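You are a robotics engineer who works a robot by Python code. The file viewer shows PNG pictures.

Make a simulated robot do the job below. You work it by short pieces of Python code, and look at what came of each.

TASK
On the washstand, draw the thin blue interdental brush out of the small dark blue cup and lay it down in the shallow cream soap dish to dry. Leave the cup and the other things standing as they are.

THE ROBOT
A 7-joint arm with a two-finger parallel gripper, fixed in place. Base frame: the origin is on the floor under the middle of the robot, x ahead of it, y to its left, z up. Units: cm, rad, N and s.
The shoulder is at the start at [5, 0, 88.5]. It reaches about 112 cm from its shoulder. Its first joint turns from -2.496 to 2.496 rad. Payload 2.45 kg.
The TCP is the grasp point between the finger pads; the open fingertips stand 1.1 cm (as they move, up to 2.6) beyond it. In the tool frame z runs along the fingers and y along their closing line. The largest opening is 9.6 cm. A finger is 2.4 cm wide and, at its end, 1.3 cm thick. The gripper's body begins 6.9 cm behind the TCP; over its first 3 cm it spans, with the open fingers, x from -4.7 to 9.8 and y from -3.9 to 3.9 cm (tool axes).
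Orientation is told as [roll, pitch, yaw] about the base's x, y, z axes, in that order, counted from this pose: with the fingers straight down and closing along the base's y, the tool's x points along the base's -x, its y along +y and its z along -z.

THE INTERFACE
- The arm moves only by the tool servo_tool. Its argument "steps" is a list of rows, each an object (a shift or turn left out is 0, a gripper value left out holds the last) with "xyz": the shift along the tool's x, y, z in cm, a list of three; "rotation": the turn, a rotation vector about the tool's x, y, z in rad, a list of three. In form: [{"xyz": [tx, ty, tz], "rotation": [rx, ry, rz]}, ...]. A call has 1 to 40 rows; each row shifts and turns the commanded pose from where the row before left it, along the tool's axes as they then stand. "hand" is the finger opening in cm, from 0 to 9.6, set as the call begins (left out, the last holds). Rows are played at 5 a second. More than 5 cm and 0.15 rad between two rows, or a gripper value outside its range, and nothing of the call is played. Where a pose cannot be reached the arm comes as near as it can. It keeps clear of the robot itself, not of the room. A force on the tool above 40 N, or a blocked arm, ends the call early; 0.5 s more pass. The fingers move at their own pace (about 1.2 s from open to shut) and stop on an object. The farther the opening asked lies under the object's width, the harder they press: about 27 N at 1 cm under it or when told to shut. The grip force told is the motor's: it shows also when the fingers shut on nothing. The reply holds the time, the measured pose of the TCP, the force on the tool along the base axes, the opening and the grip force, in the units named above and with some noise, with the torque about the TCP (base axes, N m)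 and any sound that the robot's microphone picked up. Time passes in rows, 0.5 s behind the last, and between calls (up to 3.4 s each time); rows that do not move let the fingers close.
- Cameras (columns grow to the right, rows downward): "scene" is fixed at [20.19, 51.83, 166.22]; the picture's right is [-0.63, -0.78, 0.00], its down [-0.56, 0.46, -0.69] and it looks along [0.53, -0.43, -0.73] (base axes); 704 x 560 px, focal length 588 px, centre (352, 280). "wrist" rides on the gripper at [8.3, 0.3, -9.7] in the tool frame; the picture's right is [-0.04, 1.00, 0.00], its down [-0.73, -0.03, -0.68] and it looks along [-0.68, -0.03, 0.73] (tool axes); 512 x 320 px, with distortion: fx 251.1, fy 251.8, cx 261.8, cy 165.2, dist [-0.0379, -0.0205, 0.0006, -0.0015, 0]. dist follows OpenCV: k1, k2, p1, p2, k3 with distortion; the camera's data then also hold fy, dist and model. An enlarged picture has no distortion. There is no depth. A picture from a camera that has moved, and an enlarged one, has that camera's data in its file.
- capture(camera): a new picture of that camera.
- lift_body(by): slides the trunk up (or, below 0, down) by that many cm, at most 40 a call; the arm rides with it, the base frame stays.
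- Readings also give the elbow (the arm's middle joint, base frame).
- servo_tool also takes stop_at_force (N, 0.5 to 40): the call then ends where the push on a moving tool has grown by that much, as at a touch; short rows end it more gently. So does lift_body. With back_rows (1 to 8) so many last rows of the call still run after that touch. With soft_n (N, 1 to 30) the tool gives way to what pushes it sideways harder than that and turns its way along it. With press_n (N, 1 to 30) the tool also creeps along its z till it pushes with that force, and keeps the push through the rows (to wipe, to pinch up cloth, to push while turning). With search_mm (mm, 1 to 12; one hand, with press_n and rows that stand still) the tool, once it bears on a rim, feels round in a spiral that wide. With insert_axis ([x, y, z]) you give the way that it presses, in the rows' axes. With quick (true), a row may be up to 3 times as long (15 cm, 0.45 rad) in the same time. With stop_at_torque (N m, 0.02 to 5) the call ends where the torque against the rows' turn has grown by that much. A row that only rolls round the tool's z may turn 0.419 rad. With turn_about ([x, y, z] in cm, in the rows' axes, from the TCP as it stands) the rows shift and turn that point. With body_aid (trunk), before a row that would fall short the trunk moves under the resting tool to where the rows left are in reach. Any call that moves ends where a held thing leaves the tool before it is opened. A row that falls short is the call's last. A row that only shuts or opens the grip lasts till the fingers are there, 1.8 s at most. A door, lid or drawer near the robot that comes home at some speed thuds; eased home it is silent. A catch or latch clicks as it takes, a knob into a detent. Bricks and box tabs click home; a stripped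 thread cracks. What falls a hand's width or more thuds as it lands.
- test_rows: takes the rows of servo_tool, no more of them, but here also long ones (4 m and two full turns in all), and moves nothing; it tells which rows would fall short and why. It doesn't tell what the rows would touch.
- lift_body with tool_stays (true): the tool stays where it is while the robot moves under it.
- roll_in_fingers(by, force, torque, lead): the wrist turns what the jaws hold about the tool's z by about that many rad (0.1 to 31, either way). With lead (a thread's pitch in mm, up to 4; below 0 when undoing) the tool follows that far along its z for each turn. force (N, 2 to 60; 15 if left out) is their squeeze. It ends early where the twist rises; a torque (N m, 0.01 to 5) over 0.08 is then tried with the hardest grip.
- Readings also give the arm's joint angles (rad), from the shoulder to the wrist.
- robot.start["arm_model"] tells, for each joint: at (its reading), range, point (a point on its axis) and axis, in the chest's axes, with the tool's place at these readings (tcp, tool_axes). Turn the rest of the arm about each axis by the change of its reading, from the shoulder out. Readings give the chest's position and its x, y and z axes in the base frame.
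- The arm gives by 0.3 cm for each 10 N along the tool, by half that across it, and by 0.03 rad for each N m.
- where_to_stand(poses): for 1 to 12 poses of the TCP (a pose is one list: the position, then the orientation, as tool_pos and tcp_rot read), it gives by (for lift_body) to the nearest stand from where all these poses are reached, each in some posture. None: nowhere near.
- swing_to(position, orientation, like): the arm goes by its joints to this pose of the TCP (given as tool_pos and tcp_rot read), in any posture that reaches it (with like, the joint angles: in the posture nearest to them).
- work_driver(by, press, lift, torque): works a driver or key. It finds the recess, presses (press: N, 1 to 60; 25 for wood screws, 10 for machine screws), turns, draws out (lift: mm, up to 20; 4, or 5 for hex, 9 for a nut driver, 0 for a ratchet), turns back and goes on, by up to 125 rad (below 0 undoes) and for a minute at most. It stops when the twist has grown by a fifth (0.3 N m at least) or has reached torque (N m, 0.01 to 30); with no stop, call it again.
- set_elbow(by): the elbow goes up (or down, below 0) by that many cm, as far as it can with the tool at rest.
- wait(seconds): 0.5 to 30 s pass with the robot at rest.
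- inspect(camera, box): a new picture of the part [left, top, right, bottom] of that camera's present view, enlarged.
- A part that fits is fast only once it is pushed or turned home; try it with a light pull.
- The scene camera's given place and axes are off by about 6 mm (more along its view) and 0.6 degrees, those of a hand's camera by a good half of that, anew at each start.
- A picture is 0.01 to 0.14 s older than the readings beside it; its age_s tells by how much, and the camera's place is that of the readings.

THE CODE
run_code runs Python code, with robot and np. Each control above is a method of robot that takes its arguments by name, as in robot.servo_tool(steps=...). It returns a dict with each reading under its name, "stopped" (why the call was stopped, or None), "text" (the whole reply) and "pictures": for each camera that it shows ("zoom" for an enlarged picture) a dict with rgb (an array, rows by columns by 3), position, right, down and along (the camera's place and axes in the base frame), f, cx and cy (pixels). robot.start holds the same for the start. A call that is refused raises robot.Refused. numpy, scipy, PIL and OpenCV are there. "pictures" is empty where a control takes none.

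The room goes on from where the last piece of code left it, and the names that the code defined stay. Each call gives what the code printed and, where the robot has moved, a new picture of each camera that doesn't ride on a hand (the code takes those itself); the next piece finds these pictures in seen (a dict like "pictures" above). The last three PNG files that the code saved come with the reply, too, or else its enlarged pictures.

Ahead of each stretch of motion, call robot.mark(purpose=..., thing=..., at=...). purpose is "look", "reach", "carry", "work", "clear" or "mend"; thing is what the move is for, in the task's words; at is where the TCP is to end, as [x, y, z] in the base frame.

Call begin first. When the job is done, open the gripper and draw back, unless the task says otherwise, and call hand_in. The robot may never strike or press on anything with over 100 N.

Request:
begin()

```text
The code runs in /workdir/runs/start0.
clock: 0.0
tool_pos: [43.28, -24.37, 100.58]
tcp_rot: [0.0, 0.0, 0.0]
ft_force: [-0.6, 0.0, 0.0]
moment: [-0.01, 0.05, 0.02]
gripper_width: 9.6
grip_force: 0.1
joint angles: [0.354, 0.087, 0.232, 0.419, -0.48, 0.403, -0.304]
elbow: [24.07, -18.49, 137.81]
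trunk travel left (down, up): [-54.5, 9.5]
chest position: [-0.05, 0.11, 97.05]
chest axes: [[1.0, 0.0, 0.0], [0.0, 1.0, 0.0], [0.0, 0.0, 1.0]]
at 0 s; pictures: scene
```

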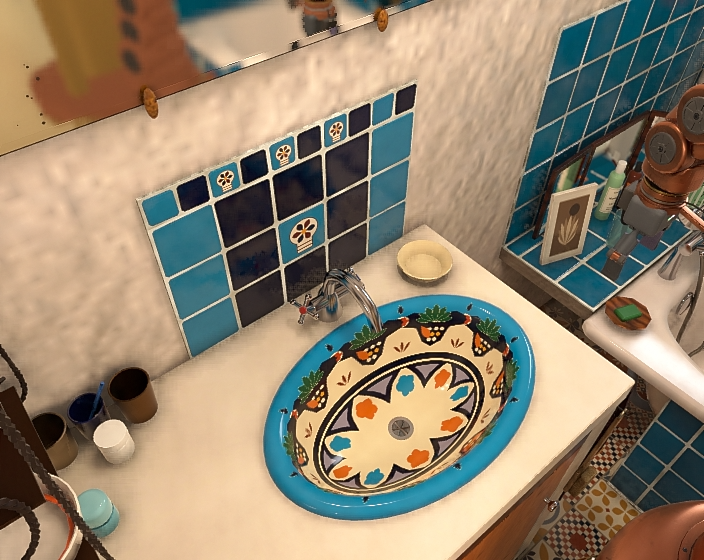

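```python
from PIL import Image
import json
print(robot.start.keys())
for k,v in robot.start.items():
    if k not in('pictures',): print(k, v)
for k,v in robot.start['pictures'].items(): print(k,{a:b for a,b in v.items() if a!='rgb'})
z1=robot.inspect(camera='scene',box=[20,350,180,480])
z2=robot.inspect(camera='scene',box=[370,215,480,303])
w=robot.capture(camera='wrist')
Image.fromarray(z1['pictures']['zoom']['rgb']).save('z1.png')
Image.fromarray(z2['pictures']['zoom']['rgb']).save('z2.png')
Image.fromarray(w['pictures']['wrist']['rgb']).save('w0.png')
for r in (z1,z2,w):
  for k,v in r['pictures'].items(): print(k,v['rgb'].shape,{a:b for a,b in v.items() if a!='rgb'})
```

```text
dict_keys(['stopped', 'text', 'clock', 'tool_pos', 'tcp_rot', 'ft_force', 'moment', 'gripper_width', 'grip_force', 'joint angles', 'elbow', 'trunk travel left (down, up)', 'chest position', 'chest axes', 'pictures', 'arm_model'])
stopped None
text clock: 0.0
tool_pos: [43.28, -24.37, 100.58]
tcp_rot: [0.0, 0.0, 0.0]
ft_force: [-0.6, 0.0, 0.0]
moment: [-0.01, 0.05, 0.02]
gripper_width: 9.6
grip_force: 0.1
joint angles: [0.354, 0.087, 0.232, 0.419, -0.48, 0.403, -0.304]
elbow: [24.07, -18.49, 137.81]
trunk travel left (down, up): [-54.5, 9.5]
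chest position: [-0.05, 0.11, 97.05]
chest axes: [[1.0, 0.0, 0.0], [0.0, 1.0, 0.0], [0.0, 0.0, 1.0]]
clock 0.0
tool_pos [43.28, -24.37, 100.58]
tcp_rot [0.0, 0.0, 0.0]
ft_force [-0.6, 0.0, 0.0]
moment [-0.01, 0.05, 0.02]
gripper_width 9.6
grip_force 0.1
joint angles [0.354, 0.087, 0.232, 0.419, -0.48, 0.403, -0.304]
elbow [24.07, -18.49, 137.81]
trunk travel left (down, up) [-54.5, 9.5]
chest position [-0.05, 0.11, 97.05]
chest axes [[1.0, 0.0, 0.0], [0.0, 1.0, 0.0], [0.0, 0.0, 1.0]]
arm_model {'at': [0.35465, 0.08779, 0.23178, 0.41958, -0.47927, 0.40387, -0.30351], 'range': [[-2.46091, 2.46091], [-0.41888, 0.64577], [-0.62832, 0.62832], [-0.29671, 0.64577], [-2.86234, 2.86234], [-0.68068, 0.68068], [-3.00197, 3.00197]], 'point': [[5.0, 0.0, -8.49], [6.72, -0.63, 13.81], [9.52, -3.38, 27.09], [24.06, -18.37, 40.66], [30.28, -20.32, 38.21], [43.23, -24.37, 24.82], [43.23, -24.37, 18.82]], 'axis': [[0.0, 0.0, -1.0], [1.0419, 2.8133, 0.0], [1.8108, -0.6706, -0.5207], [1.6793, 3.1932, 1.7273], [0.8935, -0.2799, -0.3513], [0.8968, 2.8628, 0.0], [0.0003, -0.0001, -1.0]], 'slides': [False, False, False, False, False, False, False], 'tcp': [43.24, -24.38, 3.66], 'tool_axes': [[-1.0, 0.0, -0.0003], [0.0, 1.0, -0.0001], [0.0003, -0.0001, -1.0]]}
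scene {'position': array([ 20.19,  51.83, 166.22]), 'right': array([-0.6294, -0.7771,  0.    ]), 'down': array([-0.5639,  0.4567, -0.688 ]), 'along': array([ 0.5347, -0.433 , -0.7257]), 'f': 588.4, 'cx': 352.0, 'cy': 280.0, 'age_s': 0.047}
wrist {'position': array([ 35.17, -24.12, 110.32]), 'right': array([ 0.0407,  0.9992, -0.0011]), 'down': array([ 0.7332, -0.0292,  0.6793]), 'along': array([ 0.6788, -0.0284, -0.7338]), 'f': 251.1, 'cx': 261.8, 'cy': 165.2, 'fy': 251.8, 'dist': array([-0.0379, -0.0205,  0.0006, -0.0015,  0.    ]), 'model': 'radial', 'age_s': 0.049}
zoom (560, 704, 3) {'position': array([ 20.19,  51.83, 166.22]), 'right': array([-0.6294, -0.7771,  0.    ]), 'down': array([-0.5639,  0.4567, -0.688 ]), 'along': array([ 0.5347, -0.433 , -0.7257]), 'f': 2534.5, 'cx': 1437.5, 'cy': -301.5, 'age_s': 0.047}
zoom (560, 704, 3) {'position': array([ 20.19,  51.83, 166.22]), 'right': array([-0.6294, -0.7771,  0.    ]), 'down': array([-0.5639,  0.4567, -0.688 ]), 'along': array([ 0.5347, -0.433 , -0.7257]), 'f': 3744.1, 'cx': -112.5, 'cy': 413.6, 'age_s': 0.047}
wrist (320, 512, 3) {'position': array([ 35.17, -24.12, 110.32]), 'right': array([ 0.0407,  0.9992, -0.0011]), 'down': array([ 0.7332, -0.0292,  0.6793]), 'along': array([ 0.6788, -0.0284, -0.7338]), 'f': 251.1, 'cx': 261.8, 'cy': 165.2, 'fy': 251.8, 'dist': array([-0.0379, -0.0205,  0.0006, -0.0015,  0.    ]), 'model': 'radial', 'age_s': 0.049}
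at 0 s; pictures: z1.png, z2.png, w0.png
```

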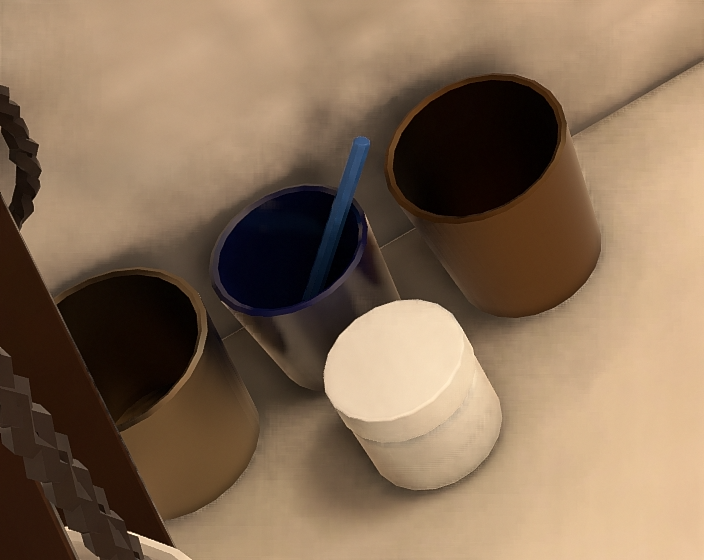

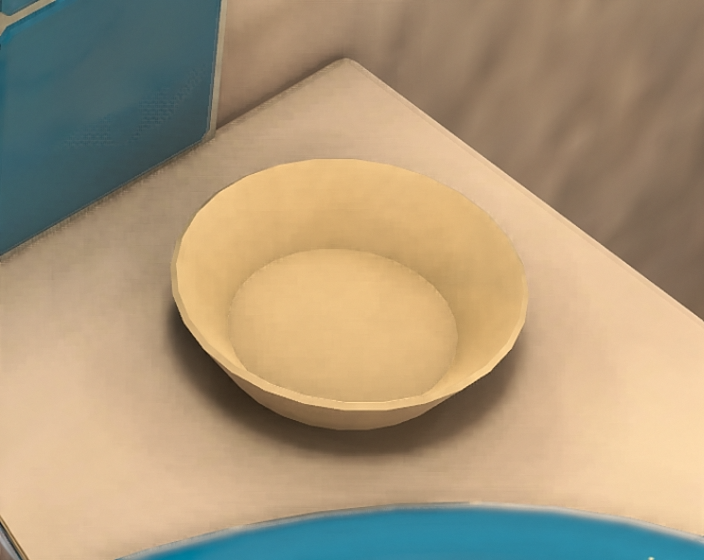

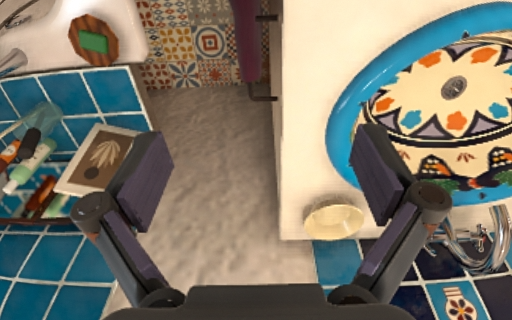

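```python
import cv2
def ray(p,u,v):
    if 'dist' in p and p['dist'] is not None:
        K=np.array([[p['f'],0,p['cx']],[0,p.get('fy',p['f']),p['cy']],[0,0,1]])
        x,y=cv2.undistortPoints(np.array([[[u,v]]],float),K,np.array(p['dist']))[0,0]
    else:
        x=(u-p['cx'])/p['f']; y=(v-p['cy'])/p.get('fy',p['f'])
    d=p['along']+x*p['right']+y*p['down']
    return np.array(p['position'],float),d/np.linalg.norm(d)
def onz(p,u,v,z):
    o,d=ray(p,u,v); return o+d*(z-o[2])/d[2]
def tri(*obs):
    A=np.zeros((3,3));b=np.zeros(3);rs=[ray(*o) for o in obs]
    for o,d in rs:
        M=np.eye(3)-np.outer(d,d);A+=M;b+=M@o
    X=np.linalg.solve(A,b)
    return X,[float(np.linalg.norm(np.cross(X-o,d))) for o,d in rs]
def proj(p,X):
    X=np.array(X,float)-p['position']
    x=X@p['right']/(X@p['along']);y=X@p['down']/(X@p['along'])
    if 'dist' in p and p['dist'] is not None:
        k1,k2,p1,p2,k3=p['dist'];r2=x*x+y*y;s=1+k1*r2+k2*r2*r2+k3*r2**3
        x,y=x*s+2*p1*x*y+p2*(r2+2*x*x),y*s+p1*(r2+2*y*y)+2*p2*x*y
    return np.array([p['cx']+p['f']*x,p['cy']+p.get('fy',p['f'])*y]).T
def zoom(cam,box,name=None):
    p=robot.inspect(camera=cam,box=box)['pictures']['zoom']
    if name: Image.fromarray(p['rgb']).save(name)
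    return p
np.set_printoptions(precision=2,suppress=True)
S0=robot.start['pictures']['scene'];W0=w['pictures']['wrist'];Z1=z1['pictures']['zoom'];Z2=z2['pictures']['zoom']
WZ1=zoom('wrist',[265,180,385,255],'wz1.png')
WZ2=zoom('wrist',[392,50,512,125],'wz2.png')
Z3=zoom('scene',[340,365,480,476],'z3.png')
print(WZ1['rgb'].shape)
```

```text
(320, 512, 3)
at 0 s; pictures: wz1.png, wz2.png, z3.png
```

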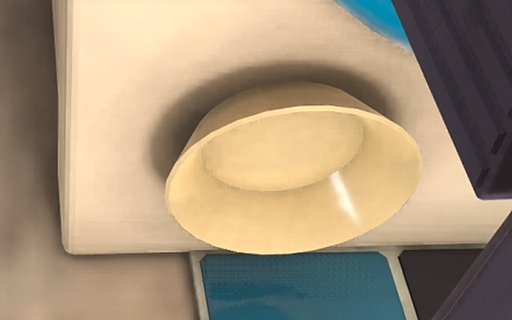

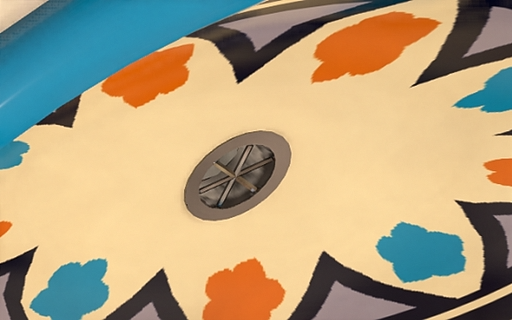

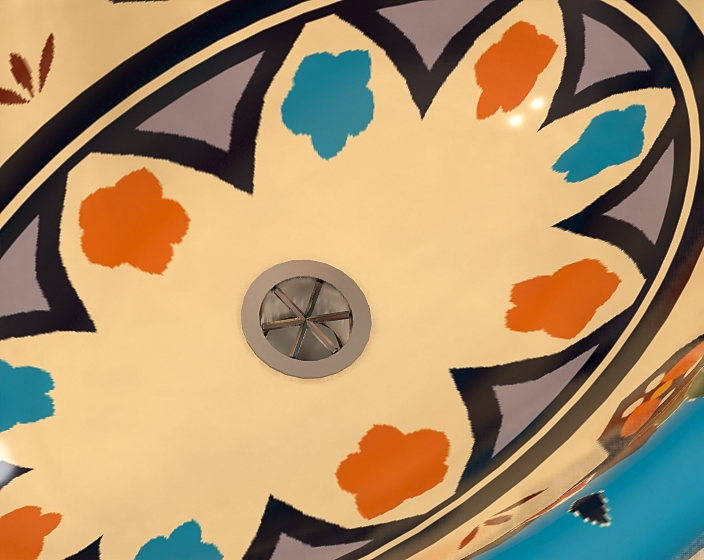

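```python
print('corner',tri((Z2,346,59),(WZ1,68,252)))
print('drain',tri((Z3,306,319),(WZ2,236,176)))
print('dish floor',tri((Z2,344,327),(WZ1,282,151)))
print('tile corner',tri((Z2,213,137),(WZ1,192,251)))
for z in (78,80,82,84,86):
    print(z,'jar',onz(Z1,436,425,z),'brown',onz(Z1,520,243,z),'blue',onz(Z1,336,325,z),'wall',onz(Z1,704,62,z),onz(Z1,400,238,z),onz(Z2,300,84,z))
```

```text
corner (array([ 86.18, -21.97,  80.55]), [0.27730321591488033, 0.2773032159148927])
drain (array([56.7 , 10.36, 68.44]), [0.47804673305294315, 0.47804673305294043])
dish floor (array([ 76.15, -12.21,  81.47]), [0.25852009550165395, 0.25852009550167576])
tile corner (array([ 85.82, -15.42,  80.88]), [0.3040377424573273, 0.3040377424572976])
78 jar [79.62 52.31 78.  ] brown [84.97 46.42 78.  ] blue [86.06 53.57 78.  ] wall [88.25 36.57 78.  ] [88.2  50.04 78.  ] [ 88.5  -22.29  78.  ]
80 jar [78.28 52.3  80.  ] brown [83.5  46.54 80.  ] blue [84.57 53.53 80.  ] wall [86.71 36.92 80.  ] [86.65 50.08 80.  ] [ 86.95 -20.61  80.  ]
82 jar [76.93 52.28 82.  ] brown [82.03 46.66 82.  ] blue [83.08 53.49 82.  ] wall [85.16 37.26 82.  ] [85.11 50.12 82.  ] [ 85.4  -18.93  82.  ]
84 jar [75.58 52.27 84.  ] brown [80.56 46.79 84.  ] blue [81.58 53.45 84.  ] wall [83.62 37.61 84.  ] [83.57 50.16 84.  ] [ 83.85 -17.25  84.  ]
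86 jar [74.23 52.26 86.  ] brown [79.09 46.91 86.  ] blue [80.09 53.41 86.  ] wall [82.08 37.95 86.  ] [82.03 50.2  86.  ] [ 82.3  -15.57  86.  ]
at 0 s; pictures: none, as the robot has not moved
```

```python
Z4=zoom('scene',[50,370,150,450],'z4.png')
Z5=zoom('scene',[0,320,300,560],'z5.png')
Z6=zoom('scene',[0,0,420,335],'z6.png')
```

```text
at 0 s; pictures: z4.png, z5.png, z6.png
```

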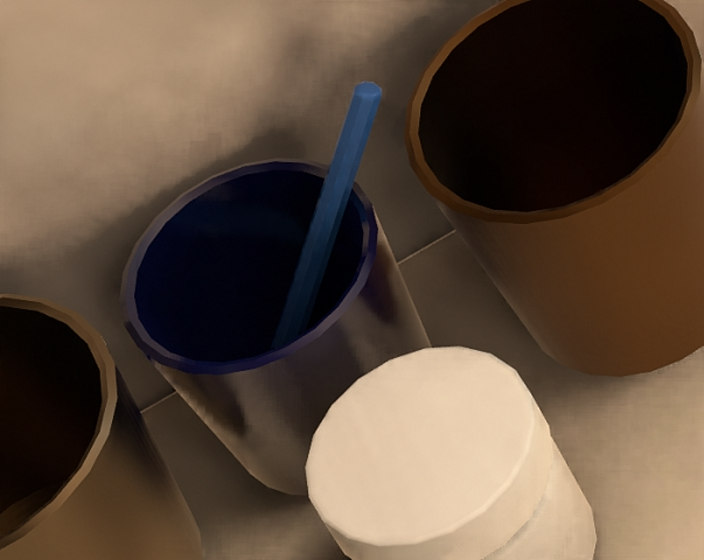

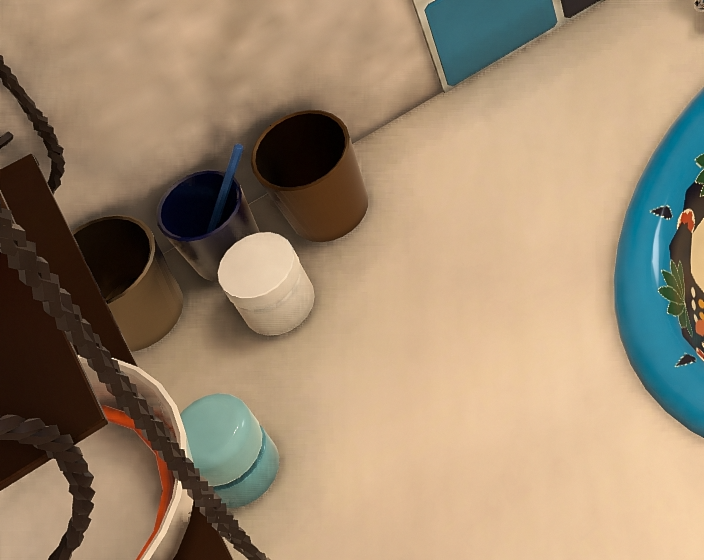

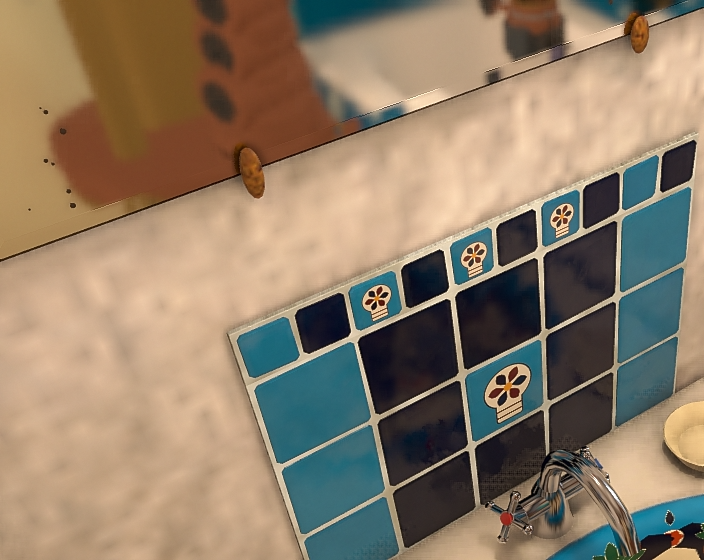

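```python
from scipy.optimize import least_squares
def circ(p,pts,z):
    P=np.array([onz(p,u,v,z)[:2] for u,v in pts])
    r=least_squares(lambda c:np.linalg.norm(P-c[:2],axis=1)-c[2],[*P.mean(0),3])
    return r.x,np.abs(r.fun).max()
blue_rim=[(122,298),(135,246),(175,196),(240,165),(290,160),(365,197),(378,240),(358,296),(310,343),(250,369),(190,373),(140,347)]
for z in (86,87,88,89,90):print('blue',z,circ(Z4,blue_rim,z))
print('blue base',onz(Z4,300,495,80.6),onz(Z4,270,488,80.6),onz(Z4,248,470,80.6))
brown_rim=[(386,172),(400,125),(440,88),(495,73),(545,87),(568,125),(555,172),(515,207),(460,223),(410,210)]
brown_base=[(470,305),(495,316),(520,317),(555,306),(585,282),(600,250)]
print('brown base',circ(Z1,brown_base,80.6))
for z in (86,87,88,89,90):print('brown',z,circ(Z1,brown_rim,z))
jar_top=[(324,375),(340,333),(375,307),(415,300),(450,313),(463,345),(447,385),(410,413),(370,421),(338,408)]
jar_base=[(385,478),(415,490),(450,484),(483,460),(500,425)]
print('jar base',circ(Z1,jar_base,80.6))
for z in (84,85,86,87):print('jar',z,circ(Z1,jar_top,z))
for z in (89,90,91,92,93,94):print('tip',onz(Z4,368,90,z))
for z in (90,100,110,120,130,140):print('shelf',z,onz(Z5,106,425,z),onz(Z5,31,154,z),onz(Z5,133,360,z),onz(Z5,62,165,z),onz(Z5,265,558,z),onz(Z5,192,470,z))
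dish_rim=[(172,270),(195,215),(250,173),(330,158),(420,174),(490,215),(527,290),(505,355),(440,400),(350,410),(270,393),(200,345)]
dish_floor=[(231,315),(260,270),(330,248),(400,262),(445,297),(457,335),(430,392),(245,365)]
for z in (83,84,85):print('dish',z,circ(Z2,dish_rim,z),circ(WZ1,[(165,195),(190,147),(240,117),(310,105),(370,113),(410,135),(423,165),(400,208),(345,241),(275,254),(200,240)],z))
for z in (81,81.5):print('dishfloor',z,circ(Z2,dish_floor,z))
```

```text
blue 86 (array([84.13, 53.51,  2.74]), np.float64(0.09107342104976235))
blue 87 (array([83.34, 53.49,  2.71]), np.float64(0.08993812534316836))
blue 88 (array([82.54, 53.47,  2.68]), np.float64(0.0888028296348522))
blue 89 (array([81.74, 53.45,  2.64]), np.float64(0.0876675339352686))
blue 90 (array([80.95, 53.43,  2.61]), np.float64(0.08653223822002198))
blue base [81.87 55.05 80.6 ] [82.47 55.52 80.6 ] [83.23 55.73 80.6 ]
brown base (array([82.41, 46.55,  2.75]), np.float64(0.014769470279877517))
brown 86 (array([83.95, 46.34,  3.31]), np.float64(0.05707546672151098))
brown 87 (array([83.16, 46.4 ,  3.27]), np.float64(0.05636397997598275))
brown 88 (array([82.36, 46.47,  3.23]), np.float64(0.055652493217194454))
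brown 89 (array([81.57, 46.54,  3.19]), np.float64(0.0549410064518554))
brown 90 (array([80.77, 46.61,  3.14]), np.float64(0.054229519705635276))
jar base (array([77.58, 52.39,  2.26]), np.float64(0.005179477736474869))
jar 84 (array([78.98, 52.39,  2.41]), np.float64(0.0399910433166748))
jar 85 (array([78.26, 52.38,  2.38]), np.float64(0.039504652617619485))
jar 86 (array([77.55, 52.37,  2.35]), np.float64(0.03901826192145208))
jar 87 (array([76.83, 52.36,  2.32]), np.float64(0.038531871225585324))
tip [84.38 49.7  89.  ]
tip [83.55 49.73 90.  ]
tip [82.72 49.75 91.  ]
tip [81.89 49.78 92.  ]
tip [81.06 49.81 93.  ]
tip [80.23 49.84 94.  ]
shelf 90 [70.44 62.99 90.  ] [91.55 60.5  90.  ] [73.31 60.42 90.  ] [89.42 59.21 90.  ] [58.02 58.97 90.  ] [64.94 60.19 90.  ]
shelf 100 [ 63.85  61.53 100.  ] [ 82.19  59.36 100.  ] [ 66.34  59.3  100.  ] [ 80.34  58.24 100.  ] [ 53.06  58.03 100.  ] [ 59.07  59.1  100.  ]
shelf 110 [ 57.26  60.06 110.  ] [ 72.82  58.22 110.  ] [ 59.37  58.17 110.  ] [ 71.25  57.27 110.  ] [ 48.1  57.1 110. ] [ 53.2  58.  110. ]
shelf 120 [ 50.66  58.6  120.  ] [ 63.46  57.09 120.  ] [ 52.4   57.04 120.  ] [ 62.17  56.3  120.  ] [ 43.13  56.16 120.  ] [ 47.33  56.9  120.  ]
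shelf 130 [ 44.07  57.14 130.  ] [ 54.1   55.95 130.  ] [ 45.43  55.91 130.  ] [ 53.09  55.33 130.  ] [ 38.17  55.22 130.  ] [ 41.46  55.81 130.  ]
shelf 140 [ 37.48  55.67 140.  ] [ 44.74  54.81 140.  ] [ 38.46  54.79 140.  ] [ 44.01  54.37 140.  ] [ 33.2   54.29 140.  ] [ 35.58  54.71 140.  ]
dish 83 (array([ 76.81, -12.85,   5.67]), np.float64(0.07082534174068211)) (array([ 76.24, -12.02,   5.79]), np.float64(0.12706672723036494))
dish 84 (array([ 76.13, -12.07,   5.6 ]), np.float64(0.06997428020217367)) (array([ 74.74, -12.46,   5.57]), np.float64(0.12241567590439484))
dish 85 (array([ 75.45, -11.3 ,   5.53]), np.float64(0.06912321870587412)) (array([ 73.24, -12.9 ,   5.36]), np.float64(0.11776462437471213))
dishfloor 81 (array([ 76.69, -12.76,   3.68]), np.float64(0.08127655403509237))
dishfloor 81.5 (array([ 76.35, -12.38,   3.65]), np.float64(0.08079969090792405))
at 0 s; pictures: none, as the robot has not moved
```

```python
o,d1=ray(Z4,368,90);_,d2=ray(Z4,288,343)
n=np.cross(d1,d2);n/=np.linalg.norm(n);print(n)
C=np.array([83.35,53.47])
for z,r in((81.3,1.7),(81.3,1.95),(87,2.08)):
    a=np.linspace(0,2*np.pi,3600);P=np.c_[C[0]+r*np.cos(a),C[1]+r*np.sin(a),np.full_like(a,z)]
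    s=(P-o)@n
    print(z,r,[(np.degrees(a[i]).round(),P[i]) for i in np.where(s[:-1]*s[1:]<0)[0]],s.min(),s.max())
Z7=zoom('scene',[270,250,400,353],'z7.png')
WZ3=zoom('wrist',[392,195,512,290],'wz3.png')
Z8=zoom('scene',[560,150,704,300],'z8.png')
```

```text
[0.55 0.71 0.44]
81.3 1.7 [(np.float64(17.0), array([84.98, 53.96, 81.3 ])), (np.float64(88.0), array([83.41, 55.17, 81.3 ]))] -2.7706358456456166 0.28814754436270595
81.3 1.95 [(np.float64(7.0), array([85.28, 53.72, 81.3 ])), (np.float64(97.0), array([83.1, 55.4, 81.3]))] -2.9955463687292174 0.5130581080450347
87 2.08 [(np.float64(184.0), array([81.28, 53.32, 87.  ])), (np.float64(281.0), array([83.73, 51.43, 87.  ]))] -0.6237218044600429 3.118789637432489
at 0 s; pictures: z7.png, wz3.png, z8.png
```

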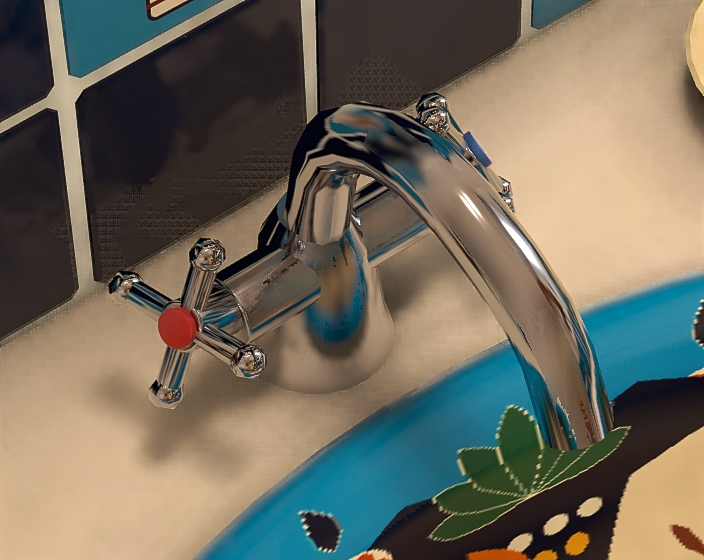

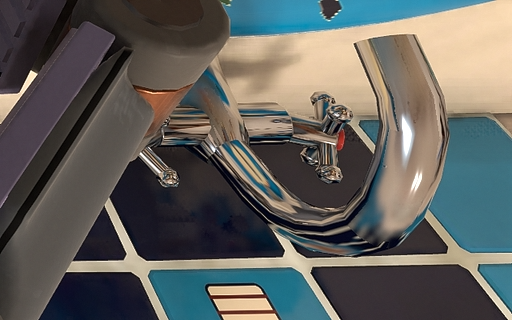

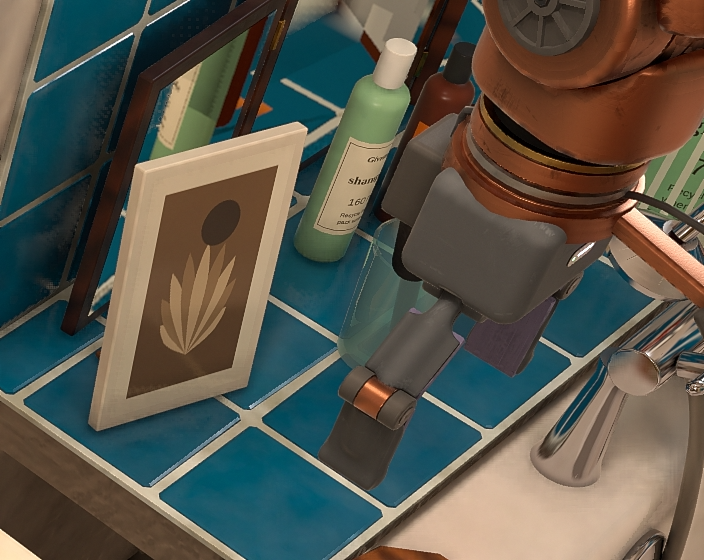

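```python
from scipy.spatial.transform import Rotation as Rot, Slerp
print('spout end',tri((Z7,578,440),(WZ3,386,38)))
print('red',tri((Z7,178,328),(WZ3,342,140)))
def ony(p,u,v,y):
    o,d=ray(p,u,v); return o+d*(y-o[1])/d[1]
for uv in[(350,258),(400,243),(440,180)]:print('tap',ony(WZ3,*uv,10.4))
R0=np.diag([-1.,1,-1])
def Rof(rpy): return Rot.from_euler('xyz',rpy).as_matrix()@R0
def rpy(R): return Rot.from_matrix(R@R0.T).as_euler('xyz')
def unit(v): v=np.array(v,float);return v/np.linalg.norm(v)
def graspR(a,beta,theta):
    e1=unit(np.cross([0,0,1],a));e2=np.cross(a,e1)
    b,t=np.radians([beta,theta])
    c=np.cos(b)*e1+np.sin(b)*e2
    z=-np.cos(t)*a+np.sin(t)*(np.sin(b)*e1-np.cos(b)*e2)
    y=-c
    return np.c_[np.cross(y,z),y,z]
def rows_from(p,R,poses):
    rows=[]
    for q,Q in poses:
        rows.append({'xyz':[float(v) for v in R.T@(q-p)],'rotation':[float(v) for v in Rot.from_matrix(R.T@Q).as_rotvec()]})
        p,R=q,Q
    return rows
def ease(n):
    t=np.arange(1,n+1)/n; return t*t*(3-2*t)
def bez(P,s):
    P=[np.array(p,float) for p in P]
    while len(P)>1:P=[(1-s)*a+s*b for a,b in zip(P[:-1],P[1:])]
    return P[0]
def slerp(Ra,Rb,s): return Ra@Rot.from_rotvec(s*Rot.from_matrix(Ra.T@Rb).as_rotvec()).as_matrix()
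def pose(r): return np.array(r['tool_pos'],float),Rof(r['tcp_rot'])
def lim(rows): return max(np.linalg.norm(r['xyz']) for r in rows),max(np.linalg.norm(r['rotation']) for r in rows)
a0=unit([0.53,-3.87,5.7])
R1=graspR(a0,45,42);print(R1,rpy(R1))
p0,Rs=pose(robot.start)
P1=np.array([74.,45,102])
poses=[(bez([p0,[54,14,108],P1],s),slerp(Rs,R1,s)) for s in ease(28)]
rows1=rows_from(p0,Rs,poses);print(lim(rows1))
print(robot.test_rows(steps=rows1+rows_from(P1,R1,[(np.array([83,49.9,90.7]),R1)]))['text'])
```

```text
spout end (array([65.18,  9.98, 88.74]), [0.2985538777362864, 0.2985538777362858])
red (array([77.72, 16.29, 87.18]), [0.37142512976456027, 0.3714251297645437])
tap [75.45 10.4  94.7 ]
tap [72.18 10.4  95.3 ]
tap [68.11 10.4  94.18]
[[ 0.63 -0.62  0.46]
 [-0.73 -0.67  0.09]
 [ 0.25 -0.4  -0.88]] [-0.43  0.26  2.28]
(np.float64(4.0676973743386515), np.float64(0.12638592537851487))
would fall short: row 29 (row 29: the arm can't take that pose from this posture; short by 15.2 cm and 0.0 rad; no clear posture reaches the last pose from here; it does with the tool turned by [0.332, -0.384, 0.14] rad about the base axes; with body_aid the robot looks for a place from which the rows are in reach)
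at 0 s; pictures: scene
```

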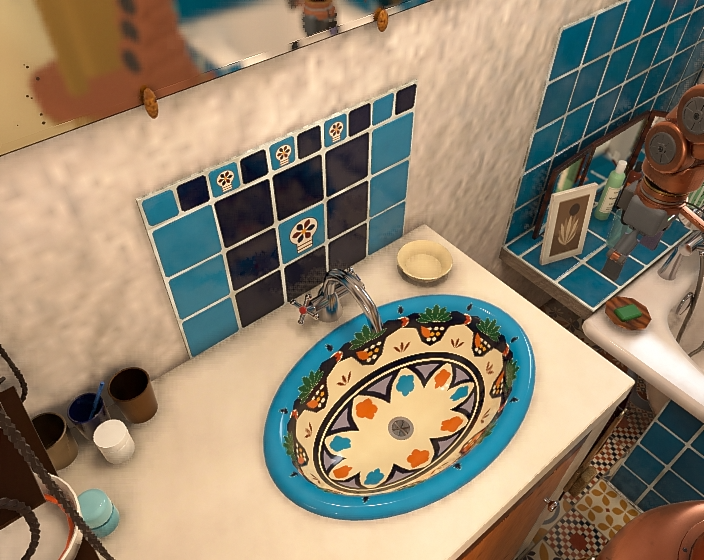

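```python
G=np.array([83.9,50.2,88.8])
import time
t0=time.time()
for beta,theta in[(45,42),(45,55),(45,70),(60,35),(60,45),(60,55),(60,70),(75,35),(75,45),(75,60),(90,30),(90,45),(120,30)]:
    R=graspR(a0,beta,theta);p=G-2*R[:,2]
    r=robot.where_to_stand(poses=[[*map(float,p),*map(float,rpy(R))]])
    wc=p-21.2*R[:,2]
    print(beta,theta,R[:,2],'wrist',wc,round(np.hypot(wc[0]-5,wc[1]),1),r['text'][:200])
print(time.time()-t0)
```

```text
45 42 [ 0.46  0.09 -0.88] wrist [ 73.12  48.03 109.23] 83.3 by: None
45 55 [ 0.59 -0.07 -0.8 ] wrist [ 70.1   51.91 107.37] 83.3 by: None
45 70 [ 0.71 -0.26 -0.66] wrist [ 67.51  56.26 104.06] 84.1 by: None
60 35 [ 0.46  0.29 -0.84] wrist [ 73.2   43.43 108.24] 80.9 by: None
60 45 [ 0.59  0.19 -0.78] wrist [ 70.16  45.79 106.97] 79.6 by: None
60 55 [ 0.7   0.08 -0.7 ] wrist [ 67.55  48.28 105.15] 79.0 by: None
60 70 [ 0.83 -0.08 -0.55] wrist [ 64.58  52.1  101.51] 79.2 by: None
75 35 [ 0.5   0.41 -0.76] wrist [ 72.24  40.63 106.42] 78.6 by: None
75 45 [ 0.64  0.34 -0.69] wrist [ 68.98  42.33 104.73] 76.7 by: 0.0
75 60 [ 0.82  0.21 -0.54] wrist [ 64.98  45.32 101.31] 75.2 by: 0.0
90 30 [ 0.43  0.55 -0.71] wrist [ 73.95  37.37 105.37] 78.4 by: None
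90 45 [ 0.65  0.49 -0.58] wrist [ 68.91  38.79 102.33] 74.8 by: 0.0
120 30 [ 0.33  0.75 -0.57] wrist [ 76.14  32.84 102.09] 78.4 by: None
2.0830204486846924
at 0 s; pictures: scene
```

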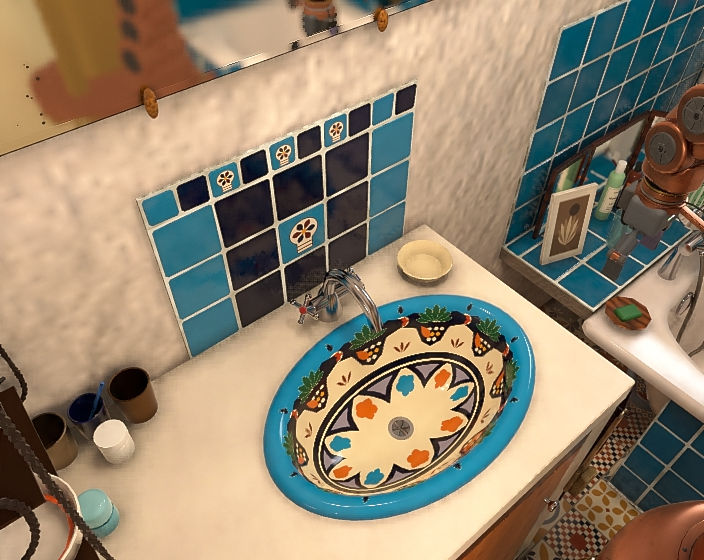

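```python
def Rze(psi,e,a):
    psi,e=np.radians([psi,e])
    z=np.array([np.cos(e)*np.cos(psi),np.cos(e)*np.sin(psi),-np.sin(e)])
    x=unit(-a+(a@z)*z)
    return np.c_[x,np.cross(z,x),z]
af=unit([0.07,-np.sin(np.radians(22)),np.cos(np.radians(22))])
for psi,e in[(24,40),(24,44),(24,47),(15,40),(15,43),(10,36)]:
    R1=Rze(psi,e,af)
    Pg=np.array([83.9,51.6,89.2])-2*R1[:,2]
    P1=Pg-11*R1[:,2]
    poses=[(bez([p0,[52,28,106],P1],s),slerp(Rs,R1,s)) for s in ease(28)]
    rows1=rows_from(p0,Rs,poses)
    print(psi,e,R1.T,P1,Pg,np.degrees(np.arccos(-af@R1[:,2])),lim(rows1))
    print(robot.test_rows(steps=rows1+rows_from(P1,R1,[(Pg,R1),(Pg+4*af,R1),(Pg+9*af,R1)]))['text'])
```

```text
24 40 [[-0.71  0.22 -0.67]
 [-0.06  0.92  0.38]
 [ 0.7   0.31 -0.64]] [74.8  47.55 97.56] [82.5  50.98 90.49] 48.54020789321372 (np.float64(4.420231868052918), np.float64(0.04694021470422118))
every row is in reach
24 44 [[-0.75  0.24 -0.61]
 [-0.02  0.93  0.38]
 [ 0.66  0.29 -0.69]] [75.36 47.8  98.23] [82.59 51.01 90.59] 45.093560373596645 (np.float64(4.436324403347493), np.float64(0.043469358012239265))
would fall short: row 29 (row 29: the arm can't take that pose from this posture; short by 0.5 cm and 0.0 rad; another posture of the arm reaches the last pose; with body_aid the robot looks for a place from which the rows are in reach)
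24 47 [[-0.78  0.25 -0.57]
 [ 0.02  0.93  0.37]
 [ 0.62  0.28 -0.73]] [75.8  47.99 98.71] [82.65 51.05 90.66] 42.55759489668173 (np.float64(4.44930054795376), np.float64(0.04099201118953781))
would fall short: row 29, 30, 31 (row 29: the arm can't take that pose from this posture; short by 2.2 cm and 0.0 rad; no clear posture reaches the last pose from here; it does with the tool turned by [0.209, -0.07, 0.157] rad about the base axes; with body_aid the robot looks for a place from which the rows are in reach)
15 40 [[-0.67  0.32 -0.67]
 [ 0.07  0.93  0.37]
 [ 0.74  0.2  -0.64]] [74.28 49.02 97.56] [82.42 51.2  90.49] 51.90634296879994 (np.float64(4.466987419652672), np.float64(0.04830284663581174))
every row is in reach
15 43 [[-0.7   0.33 -0.63]
 [ 0.11  0.92  0.37]
 [ 0.71  0.19 -0.68]] [74.72 49.14 98.07] [82.49 51.22 90.56] 49.29230459127654 (np.float64(4.476698450198068), np.float64(0.04592941294081901))
would fall short: row 29, 30, 31 (row 29: the arm can't take that pose from this posture; short by 1.3 cm and 0.0 rad; the last pose is in reach with the trunk moved by 5.0 cm; with body_aid the robot looks for a place from which the rows are in reach)
10 36 [[-0.59  0.35 -0.72]
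 [ 0.11  0.92  0.37]
 [ 0.8   0.14 -0.59]] [73.54 49.77 96.84] [82.31 51.32 90.38] 57.28110082002214 (np.float64(4.485204096203111), np.float64(0.052627227807829434))
every row is in reach
at 0 s; pictures: scene
```

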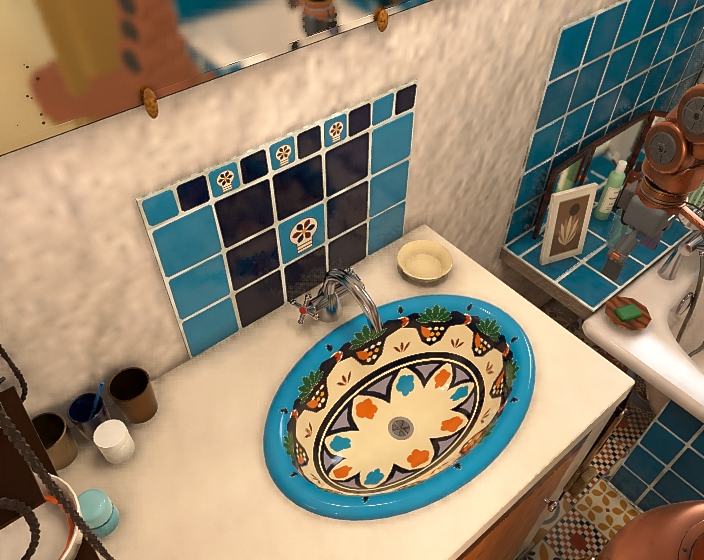

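```python
R1=Rze(24,39,af);P1=np.array([73.5,46.3,97.5])
poses=[(bez([p0,[53,26,105],P1],s),slerp(Rs,R1,s)) for s in ease(28)]
rows1=rows_from(p0,Rs,poses);print(lim(rows1))
robot.mark(purpose='reach',thing='thin blue interdental brush',at=[float(v) for v in P1])
r1=robot.servo_tool(steps=rows1,hand=3.2)
print(r1['text'])
c=robot.capture(camera='wrist');W1=c['pictures']['wrist']
Image.fromarray(W1['rgb']).resize((1024,640),Image.LANCZOS).save('w1.png')
print(proj(W1,[84,49.7,89.5]),W1['position'])
```

```text
(np.float64(4.31597376564818), np.float64(0.04782883078245299))
clock: 6.0
tool_pos: [73.53, 46.24, 97.54]
tcp_rot: [0.54, -0.744, -0.306]
ft_force: [0.3, -0.5, -0.3]
moment: [-0.03, -0.03, 0.04]
gripper_width: 3.24
grip_force: 0.1
joint angles: [-0.131, 0.305, -0.398, 0.213, 0.019, 0.138, 1.08]
elbow: [38.01, 25.56, 121.47]
joints allow a turn about the tool's z of: [1.92, -4.189]
trunk travel left (down, up): [-54.5, 9.5]
chest position: [-0.05, 0.14, 97.05]
chest axes: [[1.0, 0.0, 0.0], [0.0, 1.0, -0.0003], [0.0, 0.0003, 1.0]]
[256.05  71.32] [60.76 45.26 98.15]
at 6 s; pictures: scene, w1.png
```

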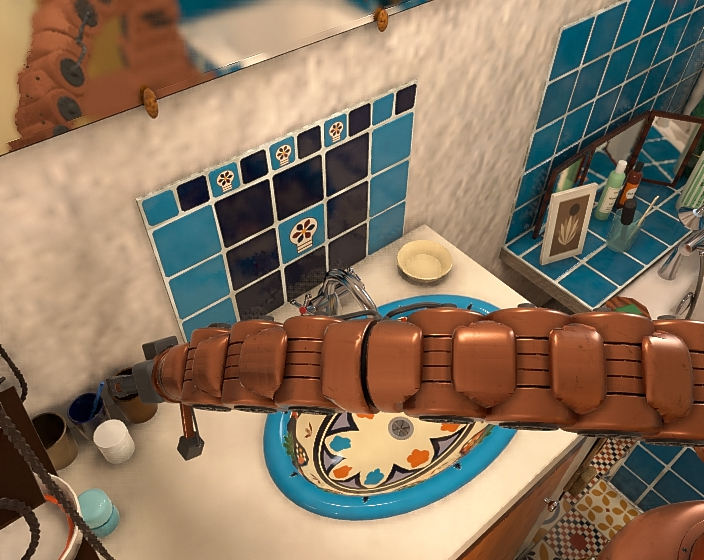

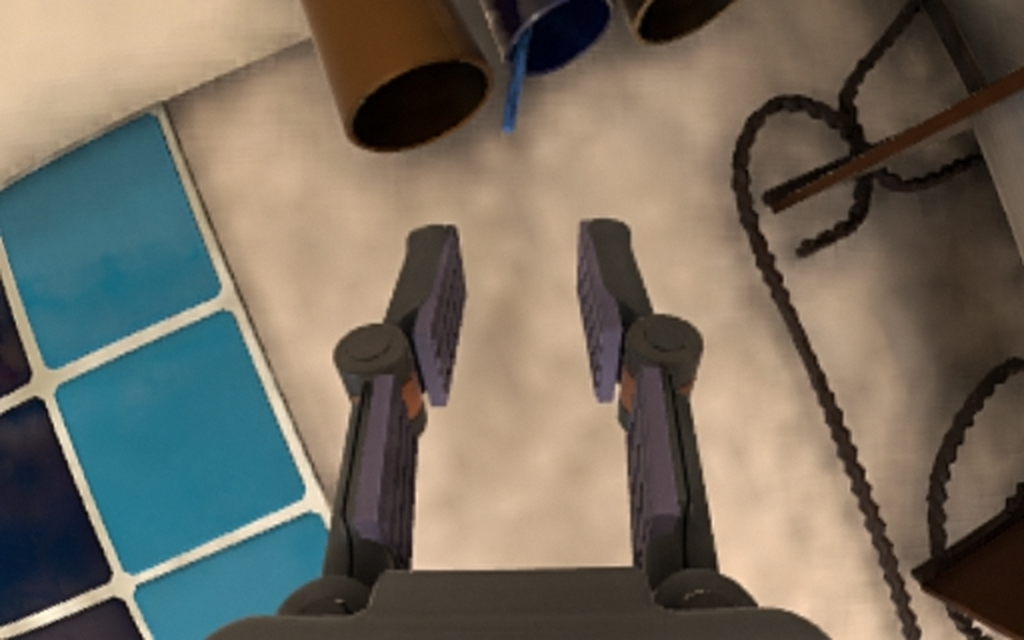

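```python
WA=zoom('wrist',[165,0,315,94]);WB=zoom('wrist',[160,95,360,220]);SA=zoom('scene',[60,325,230,470],'sa.png')
def sv(p,name,k=2): Image.fromarray(p['rgb']).resize((p['rgb'].shape[1]*k,p['rgb'].shape[0]*k),Image.LANCZOS).save(name)
def svg(p,name,k=2,g=0.6):
    im=(255*(p['rgb']/255.)**g).astype(np.uint8)
    Image.fromarray(im).resize((im.shape[1]*k,im.shape[0]*k),Image.LANCZOS).save(name)
svg(WA,'wa.png');svg(WB,'wb.png')
```

```text
at 6 s; pictures: sa.png, wa.png, wb.png
```

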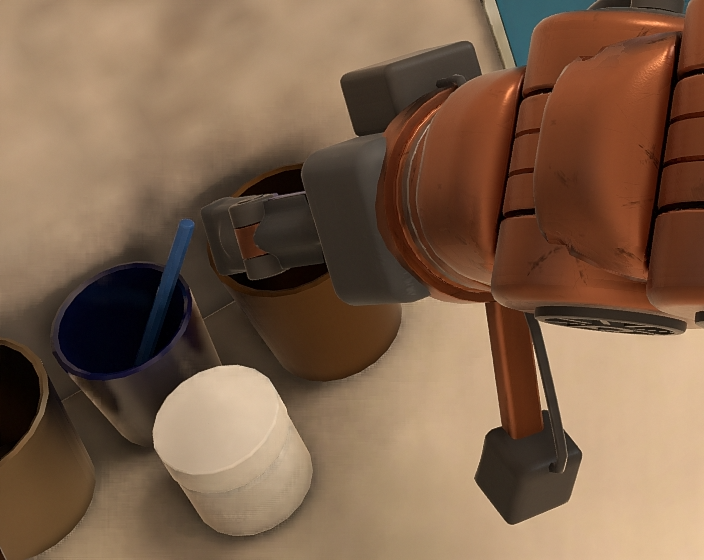

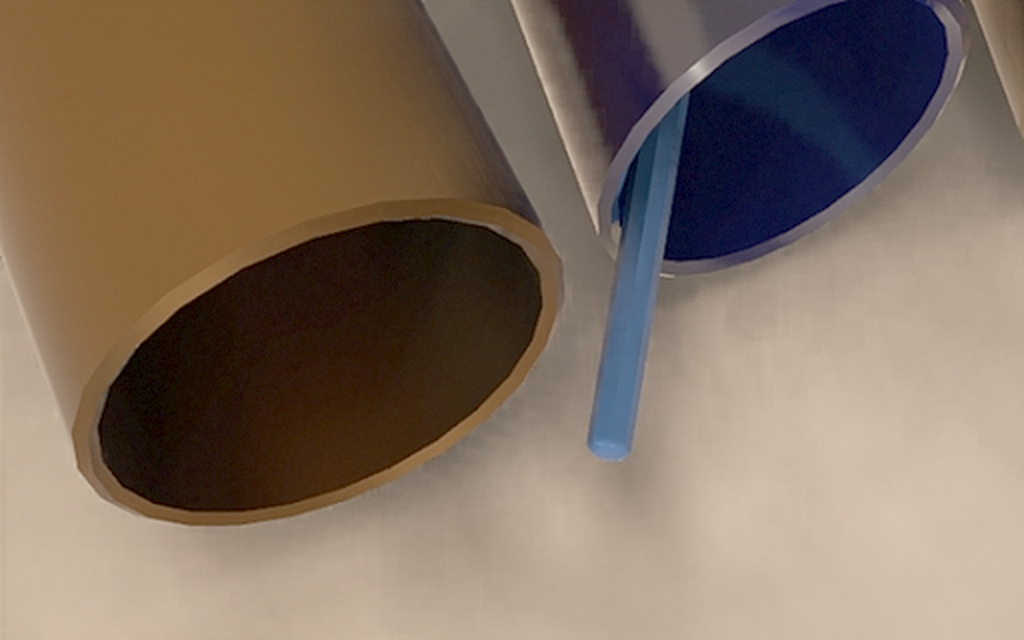

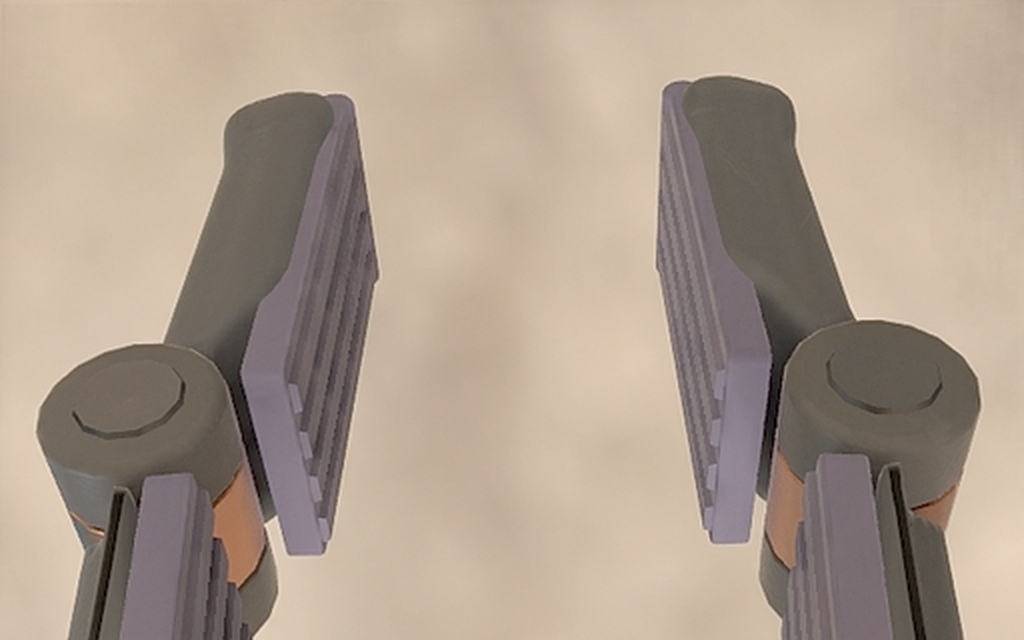

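```python
h=lambda u,v:((u+.5)/2-.5,(v+.5)/2-.5)
T,e=tri((Z4,368,90),(WA,*h(609,447)));print('tip',T,e)
ow,e1=ray(WA,*h(609,447));_,e2=ray(WA,*h(660,145));n2=unit(np.cross(e1,e2))
a=unit(np.cross(n,n2));a*=np.sign(a[2]);print('axis',a,n,n2)
print('dia',44/2/WA['f']*((T-ow)@WA['along']))
brw=[h(*q) for q in[(73,440),(100,365),(185,285),(300,225),(430,198),(525,220),(563,280),(535,365),(440,452),(330,503),(220,526),(120,508)]]
blw=[h(*q) for q in[(598,220),(618,150),(680,78),(760,20),(968,30),(950,100),(880,183),(790,243),(685,275)]]
for z in(86.5,87,87.5,88,88.5):print(z,'brown',circ(WA,brw,z),circ(Z1,brown_rim,z)[0],'blue',circ(WA,blw,z),circ(Z4,blue_rim,z)[0])
p1,Q1=pose(c) if 'tool_pos' in c else pose(r1)
def tcam(p,pp,Q):
    q=dict(p);q['position']=Q.T@(p['position']-pp)
    for k in('right','down','along'):q[k]=Q.T@p[k]
    return q
WBt=tcam(WB,p1,Q1);print(WBt['position'])
def onax(p,u,v,i,val):
    o,d=ray(p,u,v);return o+d*(val-o[i])/d[i]
for nm,uv,x in[('L tip near',(353,97),1.2),('R tip near',(664,85),1.2),('L tip far',(380,275),-1.2),('R tip far',(657,265),-1.2),('L base near',(287,378),1.2),('R base near',(727,365),1.2),('L base far',(326,553),-1.2),('R base far',(711,542),-1.2),('L outer',(226,120),1.2),('R outer',(793,100),1.2),('L knuckle',(38,420),1.3),('R knuckle',(979,395),1.3)]:
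    print(nm,onax(WBt,*h(*uv),0,x))
SAt=tcam(SA,p1,Q1)
for uv in[(200,208),(216,272)]:print('scene finger',onax(SAt,*uv,1,2.7))
for uv in[(475,480),(512,524),(568,502),(581,450),(488,432)]:print('scene cam',onax(SAt,*uv,1,0.3),onax(SAt,*uv,1,1.5))
print('tile corner',tri((W1,*h(163,102)),(Z5,444,92)))
```

```text
tip [84.63 49.81 88.63] [0.12794190149897275, 0.1279419014989663]
axis [ 0.06 -0.55  0.83] [0.55 0.71 0.44] [0.06 0.83 0.55]
dia 0.6545795172265052
86.5 brown (array([83.81, 46.46,  3.72]), np.float64(0.05878111691036336)) [83.56 46.37  3.29] blue (array([82.46, 53.41,  2.8 ]), np.float64(0.05802151759851748)) [83.74 53.5   2.73]
87 brown (array([82.82, 46.41,  3.56]), np.float64(0.05625832212363058)) [83.16 46.4   3.27] blue (array([81.53, 53.06,  2.68]), np.float64(0.05553132357330837)) [83.34 53.49  2.71]
87.5 brown (array([81.83, 46.36,  3.4 ]), np.float64(0.053735527336950195)) [82.76 46.44  3.25] blue (array([80.6 , 52.71,  2.56]), np.float64(0.053041129536674614)) [82.94 53.48  2.69]
88 brown (array([80.84, 46.31,  3.24]), np.float64(0.05121273255279757)) [82.36 46.47  3.23] blue (array([79.67, 52.36,  2.44]), np.float64(0.05055093551067902)) [82.54 53.47  2.68]
88.5 brown (array([79.85, 46.25,  3.08]), np.float64(0.04868993777325192)) [81.97 46.51  3.21] blue (array([78.74, 52.01,  2.32]), np.float64(0.04806074147574435)) [82.14 53.46  2.66]
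[ 8.33  0.27 -9.74]
L tip near [ 1.2  -1.81  2.25]
R tip near [1.2  1.53 2.26]
L tip far [-1.2  -1.79  2.17]
R tip far [-1.2   1.53  2.19]
L base near [ 1.2  -1.94 -2.14]
R base near [ 1.2   1.67 -2.15]
L base far [-1.2  -1.97 -2.05]
R base far [-1.2   1.7  -2.04]
L outer [ 1.2  -3.12  1.88]
R outer [1.2  2.85 1.86]
L knuckle [ 1.3  -3.84 -2.64]
R knuckle [ 1.3   3.55 -2.69]
scene finger [-2.22  2.7   3.43]
scene finger [0.16 2.7  3.65]
scene cam [ 8.73  0.3  -6.3 ] [ 8.16  1.5  -8.82]
scene cam [10.21  0.3  -7.99] [  9.59   1.5  -10.45]
scene cam [  9.32   0.3  -12.09] [  8.73   1.5  -14.41]
scene cam [  7.57   0.3  -13.83] [  7.04   1.5  -16.09]
scene cam [ 7.03  0.3  -8.16] [  6.51   1.5  -10.62]
tile corner (array([87.08, 34.6 , 79.  ]), [0.5542644337417041, 0.5542644337417133])
at 6 s; pictures: none, as the robot has not moved
```

```python
SB=zoom('scene',[150,225,300,345],'sb.png')
WC=zoom('wrist',[0,40,256,200]);WD=zoom('wrist',[0,180,224,320])
im=np.vstack([WC['rgb'],WD['rgb']]);Image.fromarray(im).resize((1024,1280),Image.LANCZOS).save('wc.png')
SC=zoom('scene',[90,355,165,415]);svg(SC,'sc.png',1)
```

```text
at 6 s; pictures: sb.png, wc.png, sc.png
```

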